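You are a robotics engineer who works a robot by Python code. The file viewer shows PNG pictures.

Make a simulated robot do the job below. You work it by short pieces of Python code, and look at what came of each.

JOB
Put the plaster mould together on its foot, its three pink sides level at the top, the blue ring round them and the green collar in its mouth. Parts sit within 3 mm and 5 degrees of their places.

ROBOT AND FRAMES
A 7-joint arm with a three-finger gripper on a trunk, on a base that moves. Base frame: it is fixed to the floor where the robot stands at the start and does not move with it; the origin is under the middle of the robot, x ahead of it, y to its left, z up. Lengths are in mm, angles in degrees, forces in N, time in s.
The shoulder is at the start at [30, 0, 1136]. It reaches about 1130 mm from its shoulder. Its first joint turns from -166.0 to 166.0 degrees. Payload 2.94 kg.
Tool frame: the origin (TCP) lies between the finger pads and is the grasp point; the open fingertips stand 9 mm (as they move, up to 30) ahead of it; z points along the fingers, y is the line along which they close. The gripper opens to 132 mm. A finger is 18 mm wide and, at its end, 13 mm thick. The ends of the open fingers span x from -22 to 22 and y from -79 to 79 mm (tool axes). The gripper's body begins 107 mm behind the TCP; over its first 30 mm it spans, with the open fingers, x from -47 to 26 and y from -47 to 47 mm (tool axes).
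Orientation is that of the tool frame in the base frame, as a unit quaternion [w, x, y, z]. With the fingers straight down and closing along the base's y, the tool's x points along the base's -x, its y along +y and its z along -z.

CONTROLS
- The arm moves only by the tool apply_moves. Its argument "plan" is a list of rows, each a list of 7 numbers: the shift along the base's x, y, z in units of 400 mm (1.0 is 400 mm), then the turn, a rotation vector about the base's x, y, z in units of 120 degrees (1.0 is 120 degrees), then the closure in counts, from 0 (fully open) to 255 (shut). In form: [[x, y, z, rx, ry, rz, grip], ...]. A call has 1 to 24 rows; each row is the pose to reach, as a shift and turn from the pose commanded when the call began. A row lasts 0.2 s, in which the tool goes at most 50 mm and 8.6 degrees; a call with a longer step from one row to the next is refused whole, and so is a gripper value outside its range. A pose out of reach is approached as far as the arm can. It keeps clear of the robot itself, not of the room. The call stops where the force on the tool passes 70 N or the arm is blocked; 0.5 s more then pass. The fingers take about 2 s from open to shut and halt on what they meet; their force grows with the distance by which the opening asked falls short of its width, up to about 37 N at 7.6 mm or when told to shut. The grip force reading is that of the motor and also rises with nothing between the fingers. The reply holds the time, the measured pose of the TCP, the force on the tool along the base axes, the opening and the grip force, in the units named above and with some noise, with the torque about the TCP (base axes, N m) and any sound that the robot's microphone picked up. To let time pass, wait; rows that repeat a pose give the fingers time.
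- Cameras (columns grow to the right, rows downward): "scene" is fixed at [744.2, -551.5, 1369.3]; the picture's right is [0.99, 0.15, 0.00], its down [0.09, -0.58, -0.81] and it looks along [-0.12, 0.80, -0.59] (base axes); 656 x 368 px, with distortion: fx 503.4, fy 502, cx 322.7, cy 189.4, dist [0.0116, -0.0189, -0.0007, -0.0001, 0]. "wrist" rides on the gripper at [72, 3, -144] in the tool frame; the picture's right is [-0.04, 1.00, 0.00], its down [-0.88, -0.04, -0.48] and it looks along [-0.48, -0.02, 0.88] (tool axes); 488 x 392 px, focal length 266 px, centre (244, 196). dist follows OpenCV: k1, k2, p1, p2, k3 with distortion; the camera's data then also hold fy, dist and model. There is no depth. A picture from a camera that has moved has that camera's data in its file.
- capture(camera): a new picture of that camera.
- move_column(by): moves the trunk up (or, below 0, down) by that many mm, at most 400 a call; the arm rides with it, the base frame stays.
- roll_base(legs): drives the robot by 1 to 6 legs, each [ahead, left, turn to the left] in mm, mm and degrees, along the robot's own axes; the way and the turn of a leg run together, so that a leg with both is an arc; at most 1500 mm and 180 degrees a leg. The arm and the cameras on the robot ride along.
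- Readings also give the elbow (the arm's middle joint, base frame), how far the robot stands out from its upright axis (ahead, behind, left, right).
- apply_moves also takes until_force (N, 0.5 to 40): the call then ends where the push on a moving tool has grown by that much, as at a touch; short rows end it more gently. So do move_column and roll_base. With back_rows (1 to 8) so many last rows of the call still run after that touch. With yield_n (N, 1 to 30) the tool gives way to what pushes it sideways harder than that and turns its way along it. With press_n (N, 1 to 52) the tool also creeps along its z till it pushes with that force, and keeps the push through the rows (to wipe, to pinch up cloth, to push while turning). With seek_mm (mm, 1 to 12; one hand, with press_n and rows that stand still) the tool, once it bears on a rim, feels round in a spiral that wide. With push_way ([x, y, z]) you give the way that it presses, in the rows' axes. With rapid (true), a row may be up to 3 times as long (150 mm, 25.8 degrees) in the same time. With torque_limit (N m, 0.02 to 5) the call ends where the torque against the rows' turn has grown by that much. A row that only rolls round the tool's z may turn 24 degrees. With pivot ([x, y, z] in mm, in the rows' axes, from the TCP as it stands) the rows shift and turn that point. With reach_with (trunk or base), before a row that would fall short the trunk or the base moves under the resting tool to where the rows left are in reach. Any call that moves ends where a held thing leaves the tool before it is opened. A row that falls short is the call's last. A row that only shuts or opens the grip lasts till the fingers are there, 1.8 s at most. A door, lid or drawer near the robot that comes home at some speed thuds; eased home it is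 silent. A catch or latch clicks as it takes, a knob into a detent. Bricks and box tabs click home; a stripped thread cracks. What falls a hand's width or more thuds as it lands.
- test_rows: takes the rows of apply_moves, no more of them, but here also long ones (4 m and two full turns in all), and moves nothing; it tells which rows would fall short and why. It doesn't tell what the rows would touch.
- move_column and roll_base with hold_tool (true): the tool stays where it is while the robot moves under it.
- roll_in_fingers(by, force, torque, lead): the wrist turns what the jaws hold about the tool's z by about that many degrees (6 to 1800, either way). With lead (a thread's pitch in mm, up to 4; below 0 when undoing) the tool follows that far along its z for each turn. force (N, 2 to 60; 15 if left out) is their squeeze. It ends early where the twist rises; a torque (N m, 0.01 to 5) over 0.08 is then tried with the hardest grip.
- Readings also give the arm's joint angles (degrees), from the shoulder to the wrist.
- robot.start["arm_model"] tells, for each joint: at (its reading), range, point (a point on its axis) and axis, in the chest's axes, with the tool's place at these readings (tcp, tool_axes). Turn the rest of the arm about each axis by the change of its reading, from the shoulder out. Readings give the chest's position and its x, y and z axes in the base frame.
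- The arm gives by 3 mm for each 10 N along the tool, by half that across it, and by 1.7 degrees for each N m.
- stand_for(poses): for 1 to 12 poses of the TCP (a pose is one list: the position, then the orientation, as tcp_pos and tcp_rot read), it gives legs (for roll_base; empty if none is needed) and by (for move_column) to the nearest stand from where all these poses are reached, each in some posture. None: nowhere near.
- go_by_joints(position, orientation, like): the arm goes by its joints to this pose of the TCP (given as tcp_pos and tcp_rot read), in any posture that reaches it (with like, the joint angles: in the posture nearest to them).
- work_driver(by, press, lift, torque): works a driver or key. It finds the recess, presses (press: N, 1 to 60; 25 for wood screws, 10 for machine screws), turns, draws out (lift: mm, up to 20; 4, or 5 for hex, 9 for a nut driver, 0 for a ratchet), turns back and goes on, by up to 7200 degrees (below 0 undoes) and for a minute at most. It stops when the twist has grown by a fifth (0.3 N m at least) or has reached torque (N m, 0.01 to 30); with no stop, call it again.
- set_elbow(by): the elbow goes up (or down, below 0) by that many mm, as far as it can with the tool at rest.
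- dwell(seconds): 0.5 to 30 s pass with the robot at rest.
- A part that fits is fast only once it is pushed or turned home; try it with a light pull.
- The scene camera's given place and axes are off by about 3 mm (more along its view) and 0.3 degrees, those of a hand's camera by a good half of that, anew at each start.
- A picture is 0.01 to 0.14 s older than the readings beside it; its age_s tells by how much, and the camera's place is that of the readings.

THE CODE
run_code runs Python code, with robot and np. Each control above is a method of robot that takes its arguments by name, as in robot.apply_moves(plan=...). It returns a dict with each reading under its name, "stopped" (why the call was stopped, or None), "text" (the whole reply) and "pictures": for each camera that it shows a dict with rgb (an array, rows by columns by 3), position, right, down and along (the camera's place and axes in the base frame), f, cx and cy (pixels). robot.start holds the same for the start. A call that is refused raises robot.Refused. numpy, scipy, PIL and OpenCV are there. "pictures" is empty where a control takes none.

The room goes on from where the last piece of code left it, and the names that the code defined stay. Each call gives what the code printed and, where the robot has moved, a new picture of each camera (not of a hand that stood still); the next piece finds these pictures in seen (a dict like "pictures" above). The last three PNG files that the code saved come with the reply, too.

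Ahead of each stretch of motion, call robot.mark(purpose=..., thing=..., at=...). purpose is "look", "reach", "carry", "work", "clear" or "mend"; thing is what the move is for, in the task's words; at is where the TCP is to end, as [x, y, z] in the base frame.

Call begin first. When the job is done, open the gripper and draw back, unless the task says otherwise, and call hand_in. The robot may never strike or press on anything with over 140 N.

Request:
begin()

```text
The code runs in /workdir/runs/start0.
clock: 0.0
tcp_pos: [452.9, -36.1, 1001.9]
tcp_rot: [0.0, 0.0, 1.0, 0.0]
wrist_force: [0.0, 0.3, -0.6]
ft_torque: [0.0, 0.0, -0.02]
width: 132.2
gripper_force: 0.0
joint angles: [5.1, -3.3, 26.0, 115.0, 0.0, 42.2, -5.1]
elbow: [140.3, -12.9, 1545.8]
trunk travel left (down, up): [-200.0, 340.0]
robot x, y, heading: [0.3, 1.7, 0.2]
stands out: [508.0, 270.0, 275.0, 270.0]
chest position: [4.0, 2.1, 1135.1]
chest axes: [[1.0, 0.0, -0.0032], [0.0, 1.0, -0.0007], [0.0032, 0.0007, 1.0]]
at 0 s; pictures: scene, wrist
```

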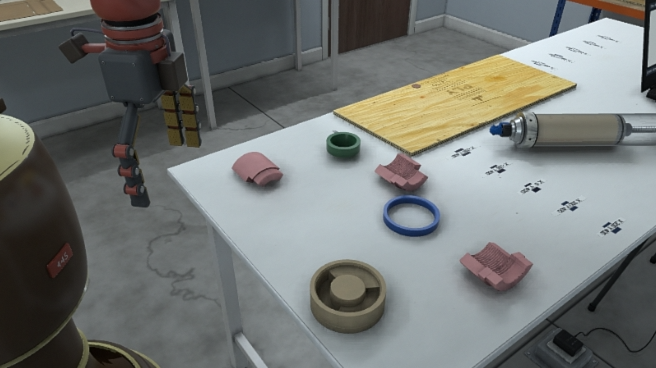

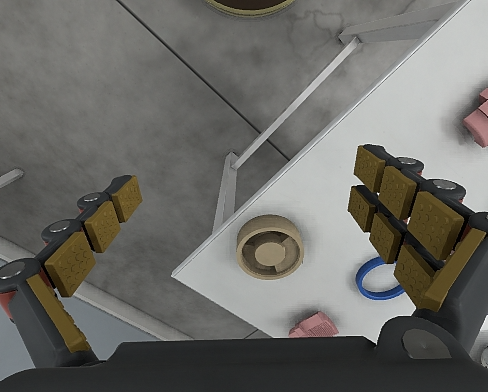

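```python
from PIL import Image
import cv2, json
s=robot.start
print({k:v for k,v in s.items() if k not in('pictures',)})
for c,p in s['pictures'].items():
    print(c,{k:v for k,v in p.items() if k!='rgb'})
def crop(p,box,scale,name):
    im=Image.fromarray(p['rgb'] if isinstance(p,dict) else p).crop(box)
    im=im.resize((im.width*scale,im.height*scale),Image.BICUBIC); im.save(name)
S0=s['pictures']['scene'];W0=s['pictures']['wrist']
crop(S0,(220,120,460,250),5,'a.png')
crop(S0,(290,220,550,345),5,'b.png')
crop(W0,(220,190,420,350),5,'c.png')
```

```text
{'stopped': None, 'text': 'clock: 0.0\ntcp_pos: [452.9, -36.1, 1001.9]\ntcp_rot: [0.0, 0.0, 1.0, 0.0]\nwrist_force: [0.0, 0.3, -0.6]\nft_torque: [0.0, 0.0, -0.02]\nwidth: 132.2\ngripper_force: 0.0\njoint angles: [5.1, -3.3, 26.0, 115.0, 0.0, 42.2, -5.1]\nelbow: [140.3, -12.9, 1545.8]\ntrunk travel left (down, up): [-200.0, 340.0]\nrobot x, y, heading: [0.3, 1.7, 0.2]\nstands out: [508.0, 270.0, 275.0, 270.0]\nchest position: [4.0, 2.1, 1135.1]\nchest axes: [[1.0, 0.0, -0.0032], [0.0, 1.0, -0.0007], [0.0032, 0.0007, 1.0]]', 'clock': 0.0, 'tcp_pos': [452.9, -36.1, 1001.9], 'tcp_rot': [0.0, 0.0, 1.0, 0.0], 'wrist_force': [0.0, 0.3, -0.6], 'ft_torque': [0.0, 0.0, -0.02], 'width': 132.2, 'gripper_force': 0.0, 'joint angles': [5.1, -3.3, 26.0, 115.0, 0.0, 42.2, -5.1], 'elbow': [140.3, -12.9, 1545.8], 'trunk travel left (down, up)': [-200.0, 340.0], 'robot x, y, heading': [0.3, 1.7, 0.2], 'stands out': [508.0, 270.0, 275.0, 270.0], 'chest position': [4.0, 2.1, 1135.1], 'chest axes': [[1.0, 0.0, -0.0032], [0.0, 1.0, -0.0007], [0.0032, 0.0007, 1.0]], 'arm_model': {'at': [5.11, -3.32, 26.0, 115.0, 0.01, 42.2, -5.12], 'range': [[-164.0, 164.0], [-84.0, 118.0], [-26.0, 95.0], [2.0, 147.0], [-164.0, 164.0], [-115.0, 115.0], [-172.0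, 172.0]], 'point': [[26.9, -0.7, -176.8], [26.4, -0.8, 1.2], [12.7, 0.2, 224.3], [136.2, -11.1, 415.0], [255.6, -21.7, 345.7], [444.5, -38.3, 138.7], [444.9, -38.3, 68.8]], 'axis': [[0.0032, 0.0007, -1.0], [0.0891, 0.996, 0.001], [0.0891, 0.996, 0.001], [0.0891, 0.996, 0.001], [0.673, -0.0594, -0.7373], [0.0892, 0.996, 0.0012], [0.0054, 0.0007, -1.0]], 'slides': [False, False, False, False, False, False, False], 'tcp': [446.0, -38.2, -129.2], 'tool_axes': [[-1.0, 0.0, -0.0054], [0.0, 1.0, 0.0007], [0.0054, 0.0007, -1.0]]}}
scene {'position': array([ 744.2, -551.5, 1369.3]), 'right': array([0.9885, 0.1512, 0.    ]), 'down': array([ 0.0887, -0.5802, -0.8097]), 'along': array([-0.1224,  0.8004, -0.5869]), 'f': 503.4, 'cx': 322.7, 'cy': 189.4, 'fy': 502.0, 'dist': array([ 0.0116, -0.0189, -0.0007, -0.0001,  0.    ]), 'model': 'radial', 'age_s': 0.052}
wrist {'position': array([ 380.5,  -33.7, 1146.6]), 'right': array([ 0.043 ,  0.9991, -0.0014]), 'down': array([ 0.8796, -0.0371,  0.4743]), 'along': array([ 0.4738, -0.0217, -0.8804]), 'f': 266.1, 'cx': 244.0, 'cy': 196.0, 'age_s': 0.033}
at 0 s; pictures: a.png, b.png, c.png
```

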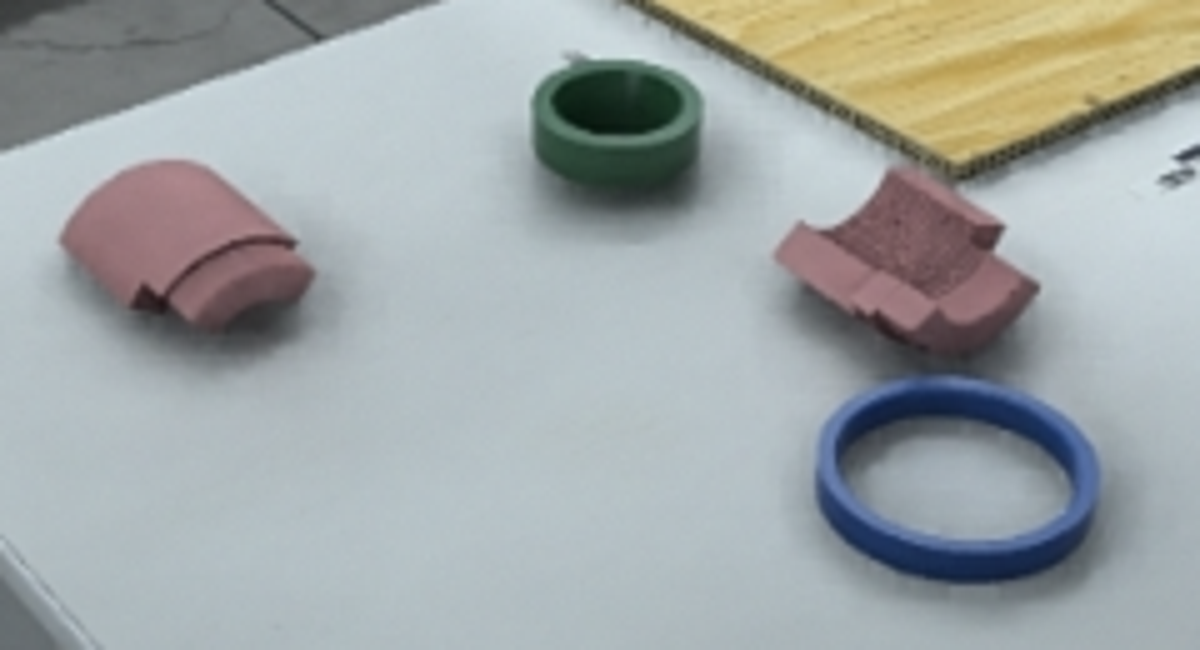

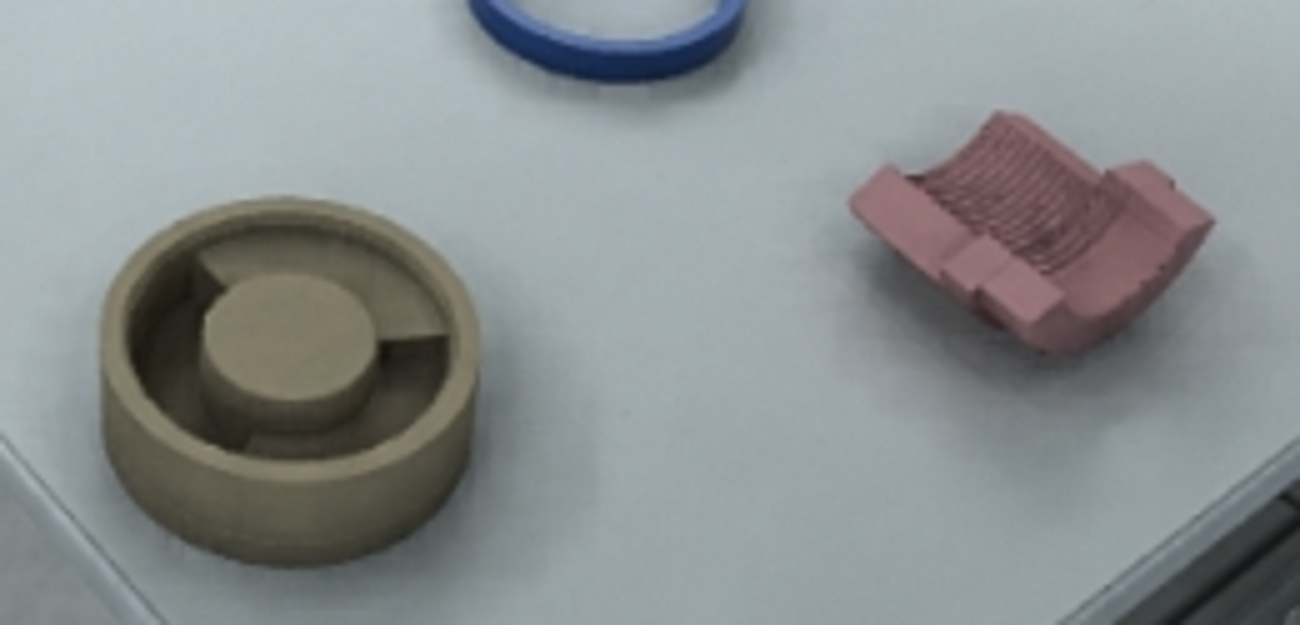

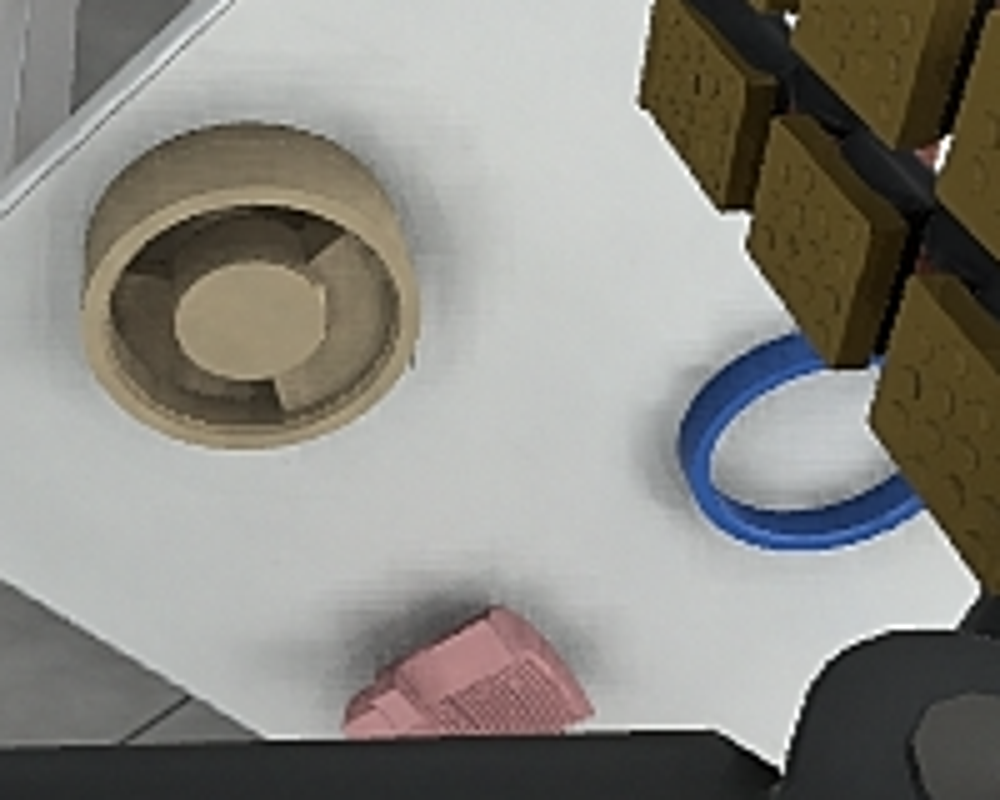

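```python
from scipy.spatial.transform import Rotation as Rot
from scipy.optimize import least_squares
def cap(cam,n=8):
    ims=[];p=None
    for i in range(n):
        r=robot.capture(camera=cam); p=r['pictures'][cam]; ims.append(p['rgb'].astype(np.float32))
    q=dict(p); q['f32']=np.mean(ims,0); q['rgb']=np.clip(q['f32']+0.5,0,255).astype(np.uint8); q['std']=np.std(ims,0).mean()
    return q
S0=cap('scene',12);W0=cap('wrist',12)
print(S0['std'],W0['std'],{k:v for k,v in W0.items() if k not in('rgb','f32')})
def proj(p,X):
    X=np.atleast_2d(np.array(X,float))-np.array(p['position'])
    z=X@p['along'];x=X@p['right']/z;y=X@p['down']/z
    if 'dist' in p:
        k1,k2,p1,p2,k3=p['dist'];r2=x*x+y*y;d=1+k1*r2+k2*r2**2+k3*r2**3
        x,y=x*d+2*p1*x*y+p2*(r2+2*x*x),y*d+p1*(r2+2*y*y)+2*p2*x*y
    return np.stack([p['cx']+p['f']*x,p['cy']+p.get('fy',p['f'])*y],-1)
def ray(p,u,v):
    if 'dist' in p:
        K=np.array([[p['f'],0,p['cx']],[0,p.get('fy',p['f']),p['cy']],[0,0,1]])
        x,y=cv2.undistortPoints(np.array([[[u,v]]],float),K,np.array(p['dist']))[0,0]
    else: x=(u-p['cx'])/p['f'];y=(v-p['cy'])/p['f']
    d=np.array(p['along'])+x*np.array(p['right'])+y*np.array(p['down']);return d/np.linalg.norm(d)
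def atz(p,u,v,z):
    d=ray(p,u,v);o=np.array(p['position']);return o+d*(z-o[2])/d[2]
def tri(obs):
    A=np.zeros((3,3));b=np.zeros(3)
    for p,u,v in obs:
        d=ray(p,u,v);M=np.eye(3)-np.outer(d,d);A+=M;b+=M@np.array(p['position'])
    X=np.linalg.solve(A,b)
    return X,[np.round(proj(p,X)[0]-[u,v],2) for p,u,v in obs]
def crop(p,box,scale,name,gamma=1.0):
    a=p['rgb'] if isinstance(p,dict) else p
    if gamma!=1: a=(255*(a/255.)**gamma).astype(np.uint8)
    im=Image.fromarray(a).crop(box)
    im=im.resize((im.width*scale,im.height*scale),Image.LANCZOS); im.save(name)
print(tri([(S0,290+289/5-.5,220+337/5-.5),(W0,220+251/5-.5,190+320/5-.5)]))
print(tri([(S0,290+447/5-.5,220+337/5-.5),(W0,220+283/5-.5,190+410/5-.5)]))
crop(S0,(225,140,295,200),14,'a.png',0.8)
crop(S0,(365,143,435,203),14,'b.png',0.8)
crop(S0,(452,235,542,300),12,'c.png',0.8)
```

```text
0.72539383 3.3650157 {'position': array([ 380.5,  -33.7, 1146.6]), 'right': array([ 0.043 ,  0.9991, -0.0014]), 'down': array([ 0.8796, -0.0371,  0.4743]), 'along': array([ 0.4738, -0.0217, -0.8804]), 'f': 266.1, 'cx': 244.0, 'cy': 196.0, 'age_s': 0.033, 'std': np.float32(3.3650157)}
(array([698.25876974,  -1.09978747, 778.27239549]), [array([-0.6,  0.7]), array([0.54, 0.64])])
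(array([747.50343235,  11.64889609, 772.5842287 ]), [array([-0.59,  0.78]), array([0.55, 0.66])])
at 0 s; pictures: a.png, b.png, c.png
```

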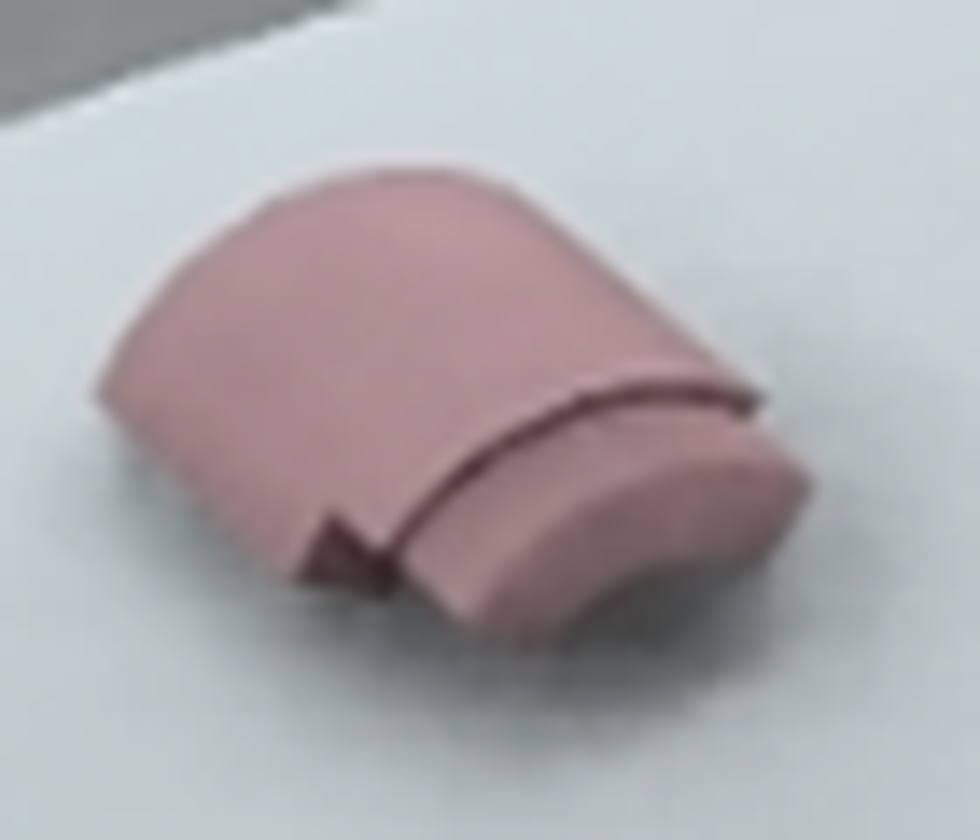

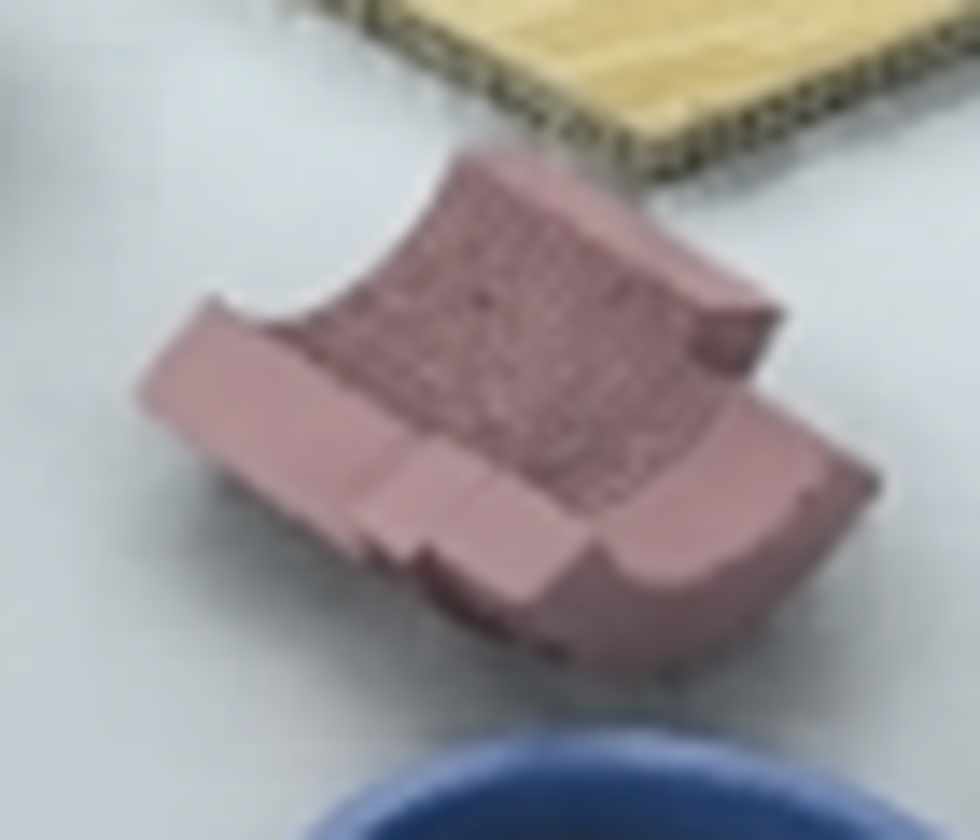

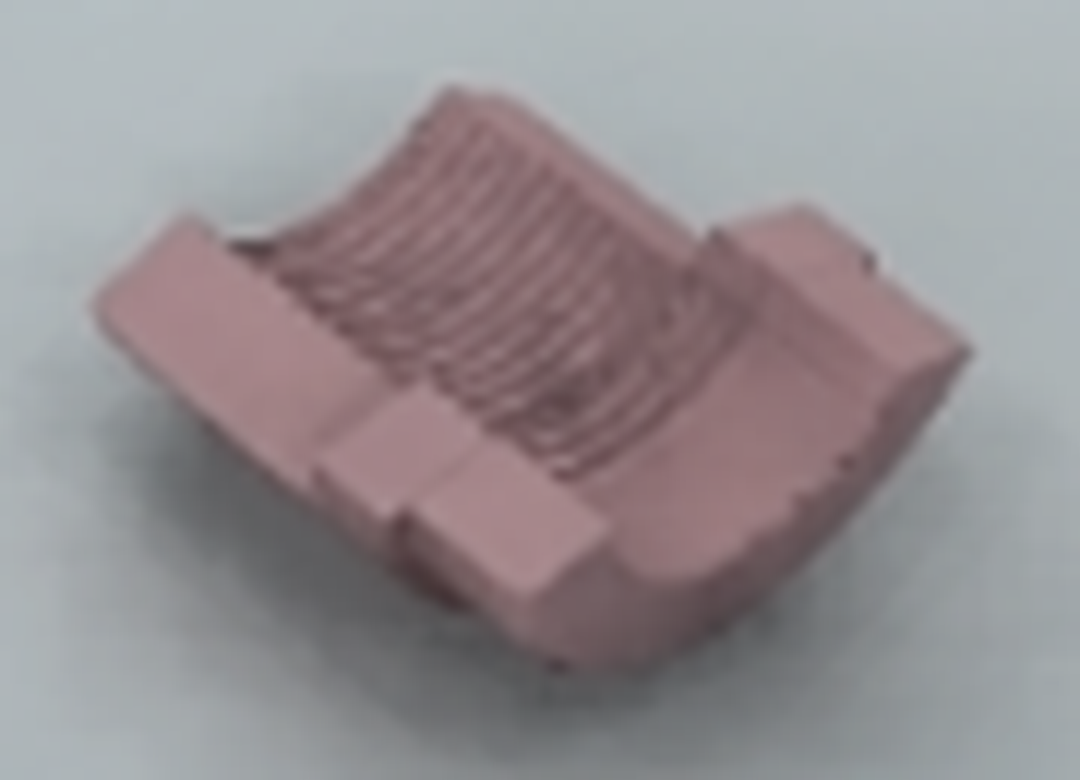

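```python
crop(S0,(303,253,393,338),12,'a.png',0.6)
crop(W0,(230,208,310,288),13,'b.png',0.6)
crop(S0,(320,125,368,165),20,'c.png',0.7)
```

```text
at 0 s; pictures: a.png, b.png, c.png
```

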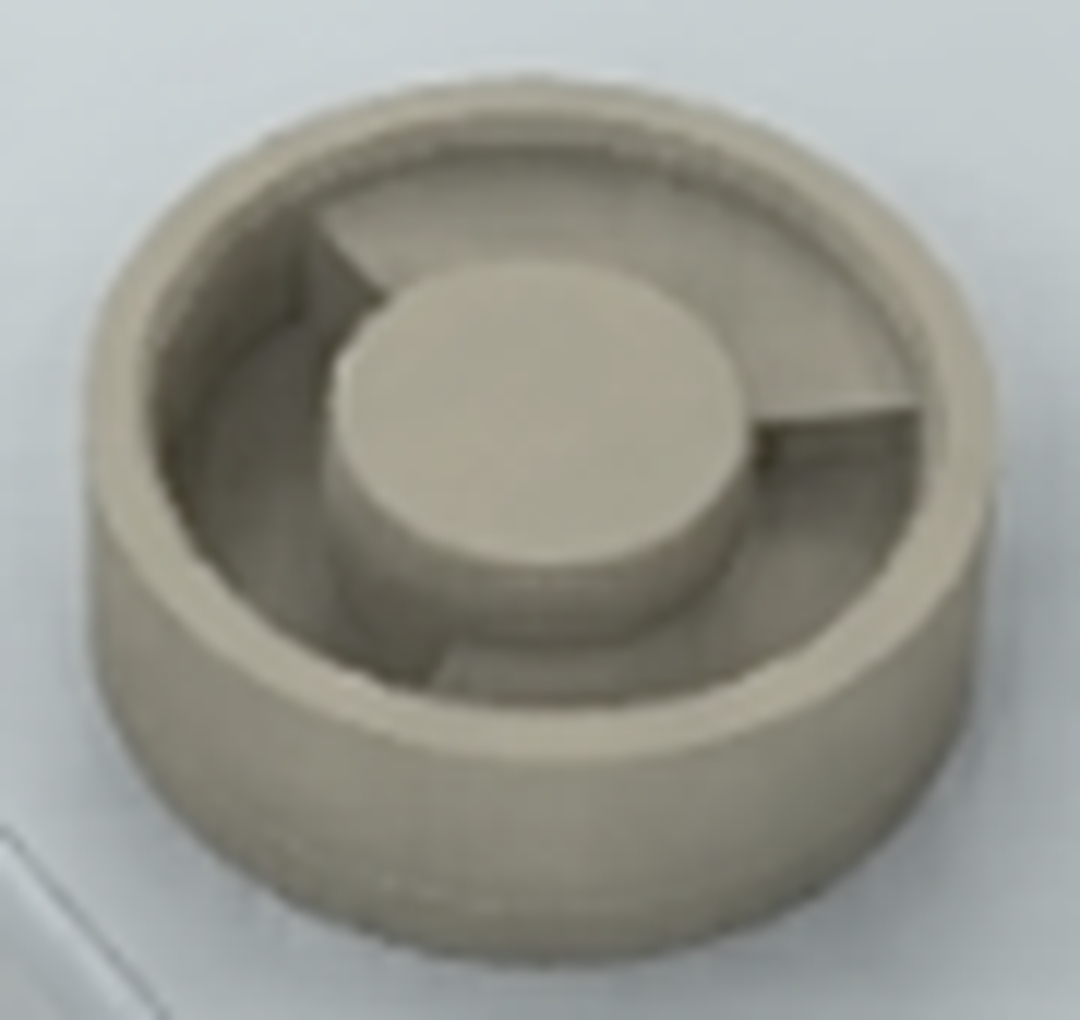

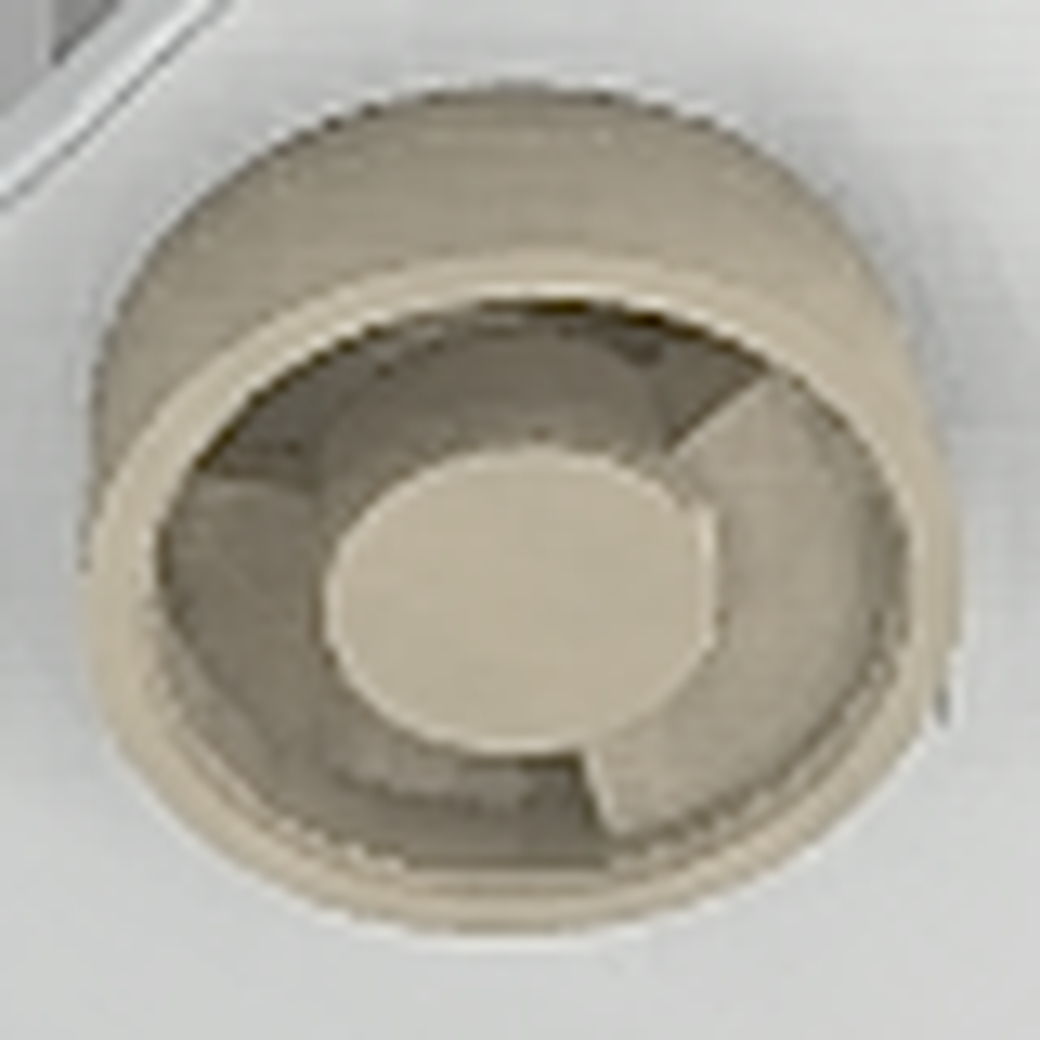

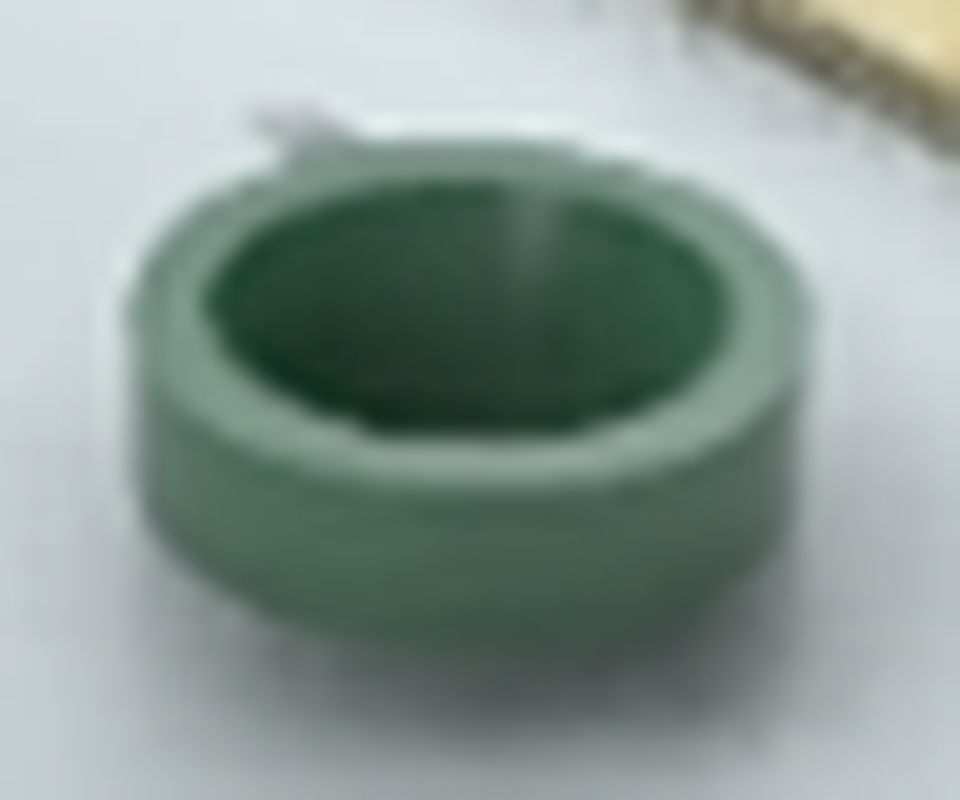

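```python
def P(pts,x0,y0,s): return np.array(pts,float)/s+[x0,y0]
def circ(c,r,z,a0=0,a1=360,n=361):
    a=np.radians(np.linspace(a0,a1,n));return np.stack([c[0]+r*np.cos(a),c[1]+r*np.sin(a),np.full(n,z)],1)
def dcurve(p,X,pts):
    uv=proj(p,X);a=uv[:-1];b=uv[1:];out=[]
    for q in np.atleast_2d(pts):
        d=b-a;t=np.clip(((q-a)*d).sum(1)/np.maximum((d*d).sum(1),1e-12),0,1);e=a+t[:,None]*d-q
        n=np.linalg.norm(e,axis=1);i=n.argmin();out.append(n[i]*np.sign(d[i,0]*e[i,1]-d[i,1]*e[i,0]))
    return np.array(out)
sp=lambda l:P(l,303,253,12); wp=lambda l:P(l,230,208,13)
S_out=sp([(540,75),(88,400),(995,420),(550,762),(200,185),(860,180),(260,680),(850,665)])
S_in=sp([(540,112),(143,400),(550,712),(935,400),(300,650),(800,640)])
S_boss=sp([(540,258),(332,410),(750,410),(545,566)])
S_bot=sp([(550,968),(250,880),(850,855)])
W_out=wp([(540,252),(85,610),(962,570),(520,937),(250,345),(830,345),(200,810),(830,830)])
W_in=wp([(540,298),(155,560),(910,560),(300,362),(780,370)])
W_boss=wp([(530,447),(325,600),(718,580),(520,755)])
W_bot=wp([(530,85),(250,180),(800,195)])
def res(x):
    c=x[:2];zt,zb,zs,Ro,Ri,Rb=x[2:8];r=[]
    for p,o,i,b,bo,off in((S0,S_out,S_in,S_boss,S_bot,x[8:10]),(W0,W_out,W_in,W_boss,W_bot,np.zeros(2))):
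        r+=[dcurve(p,circ(c,Ro,zt),o+off),dcurve(p,circ(c,Ri,zt),i+off),dcurve(p,circ(c,Rb,zs),b+off),dcurve(p,circ(c,Ro,zb),bo+off)]
    r.append(x[8:10]*0.1)
    return np.concatenate(r)
f=least_squares(res,[698,-1,778,735,778,60,52,28,0,0]);print(f.x.round(1),np.abs(f.fun).max())
# table corners/edges
crop(W0,(160,255,200,295),20,'a.png')
crop(S0,(150,150,200,190),20,'b.png')
crop(S0,(375,188,447,245),14,'c.png',0.7)
```

```text
[ 7.008e+02 -8.000e-01  7.781e+02  7.384e+02  7.762e+02  5.960e+01
  5.240e+01  2.730e+01  5.000e-01  1.600e+00] 0.998001516348119
at 0 s; pictures: a.png, b.png, c.png
```

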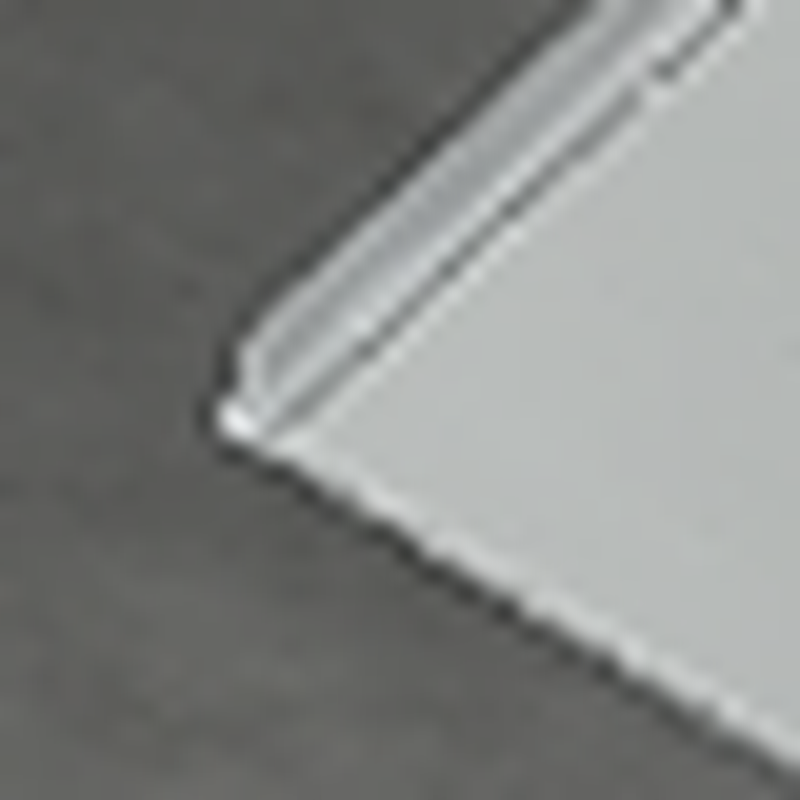

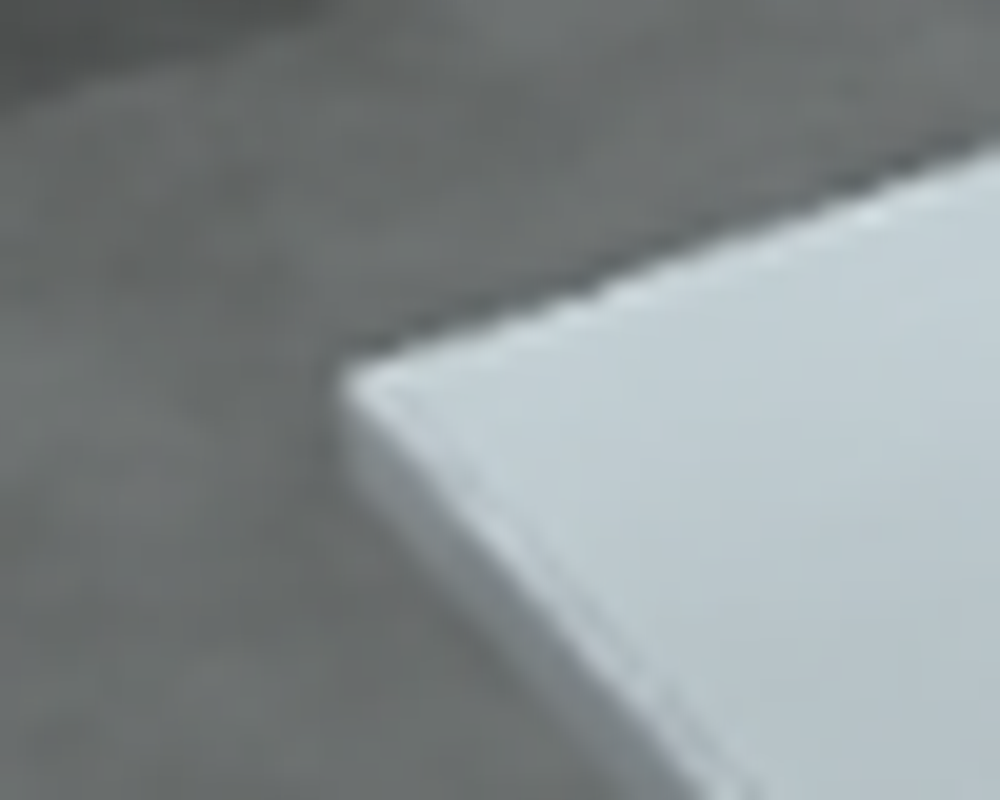

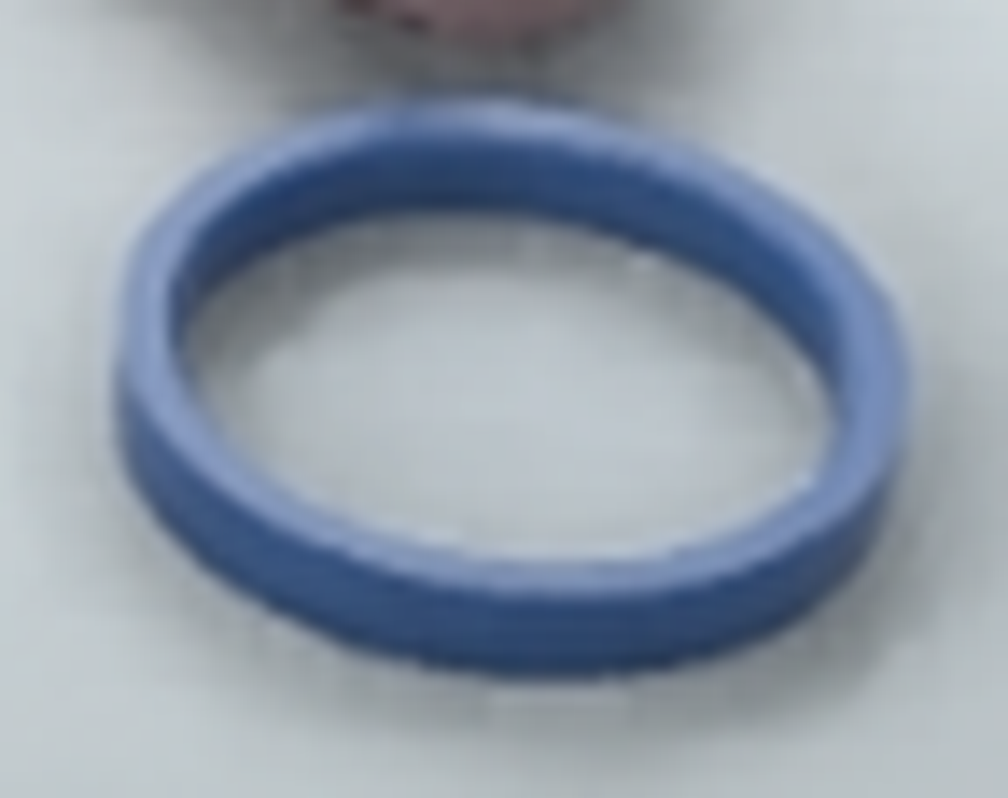

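```python
np.set_printoptions(suppress=True,precision=2,linewidth=160)
ZT=738.
off=np.array([0.5,1.6])
rp=lambda l:P(l,375,188,14)+off
o=rp([(480,95),(250,150),(120,320),(910,380),(750,190),(550,598),(300,528),(800,535)])
i=rp([(480,135),(168,310),(838,400),(550,560),(280,175),(720,205),(300,490)])
b=rp([(550,682),(250,595),(800,600)])
ib=rp([(450,210),(280,255),(700,265)])
def res(x):
    c=x[:2];h,Ro,Ri=x[2:]
    return np.concatenate([dcurve(S0,circ(c,Ro,ZT+h),o),dcurve(S0,circ(c,Ri,ZT+h),i),dcurve(S0,circ(c,Ro,ZT),b),dcurve(S0,circ(c,Ri,ZT),ib)])
c0=atz(S0,411,213,750)
f=least_squares(res,[c0[0],c0[1],14,52,45]);print('ring',f.x,np.abs(f.fun).max())
rp=lambda l:P(l,320,125,20)+off
o=rp([(470,138),(128,310),(815,320),(480,485),(250,440),(700,440),(700,190)])
i=rp([(470,180),(205,300),(730,305),(480,438)])
b=rp([(480,660),(250,605),(700,610)])
for H in (24,28,32,36):
    def res(x):
        c=x[:2];h,Ro,Ri=x[2:]
        return np.concatenate([dcurve(S0,circ(c,Ro,ZT+H),o),dcurve(S0,circ(c,Ri,ZT+H),i),dcurve(S0,circ(c,Ro,ZT+H-h),b)])
    c0=atz(S0,343,141,ZT+H)
    f=least_squares(res,[c0[0],c0[1],14,35,28]);print('collar',H,f.x,np.abs(f.fun).max())
for nm,uv in (('A',(258,168)),('B',(401,172)),('C',(496,267))): print(nm,atz(S0,*uv,ZT+18))
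print(atz(W0,171,276.5,ZT),atz(S0,167.5,170.3,ZT))
```

```text
ring [800.08 235.8   14.15  54.4   46.8 ] 0.8171544481007084
collar 24 [638.23 473.77  23.26  40.29  30.81] 0.27965004267264487
collar 28 [638.92 467.01  23.1   40.03  30.6 ] 0.27965004398356563
collar 32 [639.62 460.26  22.95  39.76  30.4 ] 0.27965008190143026
collar 36 [640.32 453.51  22.8   39.5   30.2 ] 0.2796500443176668
A [463.1  343.01 756.  ]
B [775.19 374.73 756.  ]
C [943.42 105.49 756.  ]
[ 784.42 -204.02  738.  ] [255.9  329.14 738.  ]
at 0 s; pictures: none, as the robot has not moved
```

```python
# local frame of a side: origin on the mould axis at the TOP end, z up (toward top), x toward middle of the side (outward)
def side_pose(x,y,hd,roll,zax,pitch=0,up=False):
    ez=np.array([np.cos(np.radians(hd)),np.sin(np.radians(hd)),0])
    ex=np.array([0,0,1. if up else -1.]); ey=np.cross(ez,ex)
    R=np.stack([ex,ey,ez],1)@Rot.from_euler('y',pitch,degrees=True).as_matrix()@Rot.from_euler('z',roll,degrees=True).as_matrix()
    return R,np.array([x,y,zax])
def cyl(r,a,z): return np.array([r*np.cos(np.radians(a)),r*np.sin(np.radians(a)),z])
cC=lambda l:P(l,452,235,12)+off
obsC=cC([(95,305),(185,212),(315,455),(420,378),(385,515),(408,508),(522,600),(608,525),(455,88),(505,97),(715,232),(808,203),(875,258),(972,350),(905,378)])
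def ptsC(L,Lk,Lr,Ro,Rr,Ri,Rm,a,k,sg):
    return np.array([cyl(Ro,sg*a,-L),cyl(Ri,sg*a,-L),cyl(Ro,sg*(a+k),-Lk),cyl(Ri,sg*(a+k),-Lk),cyl(Ro,sg*(a+k),-Lr),cyl(Rr,sg*(a+k),-Lr),cyl(Rr,sg*(a+k),0),cyl(Rm,sg*(a+k),0),
      cyl(Ri,-sg*a,-L),cyl(Ro,-sg*a,-L),cyl(Ri,-sg*(a+k),-Lk),cyl(Ro,-sg*(a+k),-Lk),cyl(Ro,-sg*(a+k),-Lr),cyl(Rr,-sg*(a+k),0),cyl(Rm,-sg*(a+k),0)])
for sg in (1,-1):
    def res(x):
        R,t=side_pose(*x[:4],ZT+x[7])
        return (proj(S0,ptsC(*x[4:],sg)@R.T+t)-obsC).ravel()
    f=least_squares(res,[970,70,-50,0,90,35,20,51,46,30,30,59,10]);print(sg,f.x,np.abs(f.fun).max(),f.cost)
    print(f.fun.reshape(-1,2).T)
```

```text
1 [1005.32  180.99  -50.73    1.06   94.28   39.36   23.79  -57.38  -53.13  -35.21  -33.89  121.71  -17.13] 0.7715655541229012 1.2669136567325978
[[-0.1   0.23  0.06 -0.05  0.15 -0.09 -0.26  0.21 -0.77  0.58  0.34 -0.42  0.09  0.26 -0.24]
 [-0.09  0.12  0.07  0.26  0.14 -0.49 -0.21  0.43 -0.05  0.09 -0.4   0.13  0.17  0.16 -0.36]]
-1 [965.15  68.31 -50.73   1.06  79.77  33.31  20.13  48.56  44.95  29.8   28.68  58.29  17.13] 0.7715634711406096 1.266913656728926
[[-0.1   0.23  0.06 -0.05  0.15 -0.09 -0.26  0.21 -0.77  0.58  0.34 -0.42  0.09  0.26 -0.24]
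 [-0.09  0.12  0.07  0.26  0.14 -0.49 -0.21  0.43 -0.05  0.09 -0.4   0.13  0.17  0.16 -0.36]]
at 0 s; pictures: none, as the robot has not moved
```

```python
cB=lambda l:P(l,365,143,14)+off
obsB=cB([(135,392),(212,297),(355,510),(430,437),(402,562),(428,545),(515,602),(595,535),(460,155),(515,150),(705,315),(785,312),(735,385),(882,485),(822,478)])
def ptsB(L,Lk,Lr,Ro,Rr,Ri,Rm,a,k,Ln,sg=-1):
    return np.array([cyl(Ro,sg*a,-L),cyl(Ri,sg*a,-L),cyl(Ro,sg*(a+k),-Lk),cyl(Ri,sg*(a+k),-Lk),cyl(Ro,sg*(a+k),-Lr),cyl(Rr,sg*(a+k),-Lr),cyl(Rr,sg*(a+k),0),cyl(Rm,sg*(a+k),0),
      cyl(Ri,-sg*a,-L),cyl(Ro,-sg*a,-L),cyl(Ri,-sg*a,-Ln),cyl(Ro,-sg*a,-Ln),cyl(Ri,-sg*(a-k),-Ln),cyl(Rr,-sg*(a-k),0),cyl(Rm,-sg*(a-k),0)])
def res(x):
    R,t=side_pose(*x[:4],ZT+x[7])
    return (proj(S0,ptsB(*x[4:])@R.T+t)-obsB).ravel()
f=least_squares(res,[790,330,-50,0,90,35,20,51,46,30,30,59,17,35]);print('B',f.x,np.abs(f.fun).max(),f.cost)
print(f.fun.reshape(-1,2).T)
cA=lambda l:P(l,225,140,14)+off
obsA=cA([(97,395),(298,578),(332,512),(385,550),(400,555),(468,620),(535,655),(812,485),(768,398),(765,565)])
def ptsA(L,Ln,Lr,k,Ro=49.,Rr=45.3,Ri=29.5,a=58.5,sg=1):
    return np.array([cyl(Ro,sg*a,-L),cyl(Ro,sg*a,-Ln),cyl(Ro,sg*(a-k),-Ln),cyl(Ro,sg*(a-k),-Lr),cyl(Rr,sg*(a-k),-Lr),cyl(Rr,sg*(a-k),0),cyl(Ri,sg*(a-k),0),cyl(Rr,-sg*(a-k),0),cyl(Ro,-sg*(a-k),-Lr),cyl(Ri,-sg*(a-k),0)])
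def res(x):
    R,t=side_pose(*x[:3],0,ZT-29.5*np.cos(np.radians(58.5)),up=True)
    return (proj(S0,ptsA(*x[3:])@R.T+t)-obsA).ravel()
f=least_squares(res,[490,310,-50,90,35,20,17]);print('A',f.x,np.abs(f.fun).max(),f.cost)
print(f.fun.reshape(-1,2).T)
# groove steps
FC=np.array([700.8,-0.8])
So=lambda l:sp(l)+off
sh1s=So([(325,212),(385,292)]);sh2s=So([(915,405),(760,423)]);md_s=So([(432,688),(455,648)])
sh1w=wp([(770,382),(672,460)]);sh2w=wp([(615,830),(588,760)]);md_w=wp([(195,480),(315,487)])
shb=So([(500,152),(700,188),(850,295)]);mdb=So([(560,648),(700,585)]);dpb=So([(230,375),(290,322),(195,440)])
def line(a,z): return np.array([[FC[0]+r*np.cos(np.radians(a)),FC[1]+r*np.sin(np.radians(a)),z] for r in (15,65)])
def res(x):
    a,z1,z2,z3,Rg=x
    return np.concatenate([dcurve(S0,line(a+120,z1),sh1s),dcurve(S0,line(a,z1),sh2s),dcurve(S0,line(a+240,z2),md_s),
       dcurve(W0,line(a+120,z1),sh1w),dcurve(W0,line(a,z1),sh2w),dcurve(W0,line(a+240,z2),md_w),
       dcurve(S0,circ(FC,Rg,z1),shb),dcurve(S0,circ(FC,27.3,z2),mdb),dcurve(S0,circ(FC,Rg,z3),dpb)])
f=least_squares(res,[15,768,756,745,50]);print('steps',f.x,f.fun)
```

```text
B [807.49 325.33 -46.74  11.76  90.4   33.58  19.66  45.12  42.1   28.71  26.02  63.01  17.67  29.2 ] 2.58447861576434 7.044887381612702
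[[ 0.2  -0.46 -0.39  0.05  0.68 -0.1   0.08  0.12 -0.42  0.84  1.21  0.71 -2.58 -0.03  0.09]
 [-0.39  0.65 -0.03  0.51 -0.58 -0.23  0.25  0.33 -0.18 -0.33  0.92  0.5  -0.42 -0.09 -0.92]]
A [503.9  300.26 -44.67  97.31  34.04  19.9   14.64] 0.48414762422459034 0.5059411251735647
[[ 0.08 -0.06  0.31 -0.12 -0.03 -0.07  0.    0.48 -0.43 -0.17]
 [-0.08 -0.01 -0.27  0.05  0.31  0.03  0.1  -0.39  0.31 -0.06]]
steps [ 14.96 771.47 760.43 749.81  50.55] [-0.96  0.36 -0.32 -0.76  0.21  0.35 -0.08 -0.02  0.63  0.42  0.54 -0.55 -0.66 -0.3   0.28  0.05  0.33 -0.05 -0.54  0.98]
at 0 s; pictures: none, as the robot has not moved
```

```python
crop(S0,(50,0,230,220),5,'a.png',0.6)
crop(W0,(0,160,170,380),5,'b.png',0.7)
crop(W0,(330,130,488,350),5,'c.png',0.7)
```

```text
at 0 s; pictures: a.png, b.png, c.png
```

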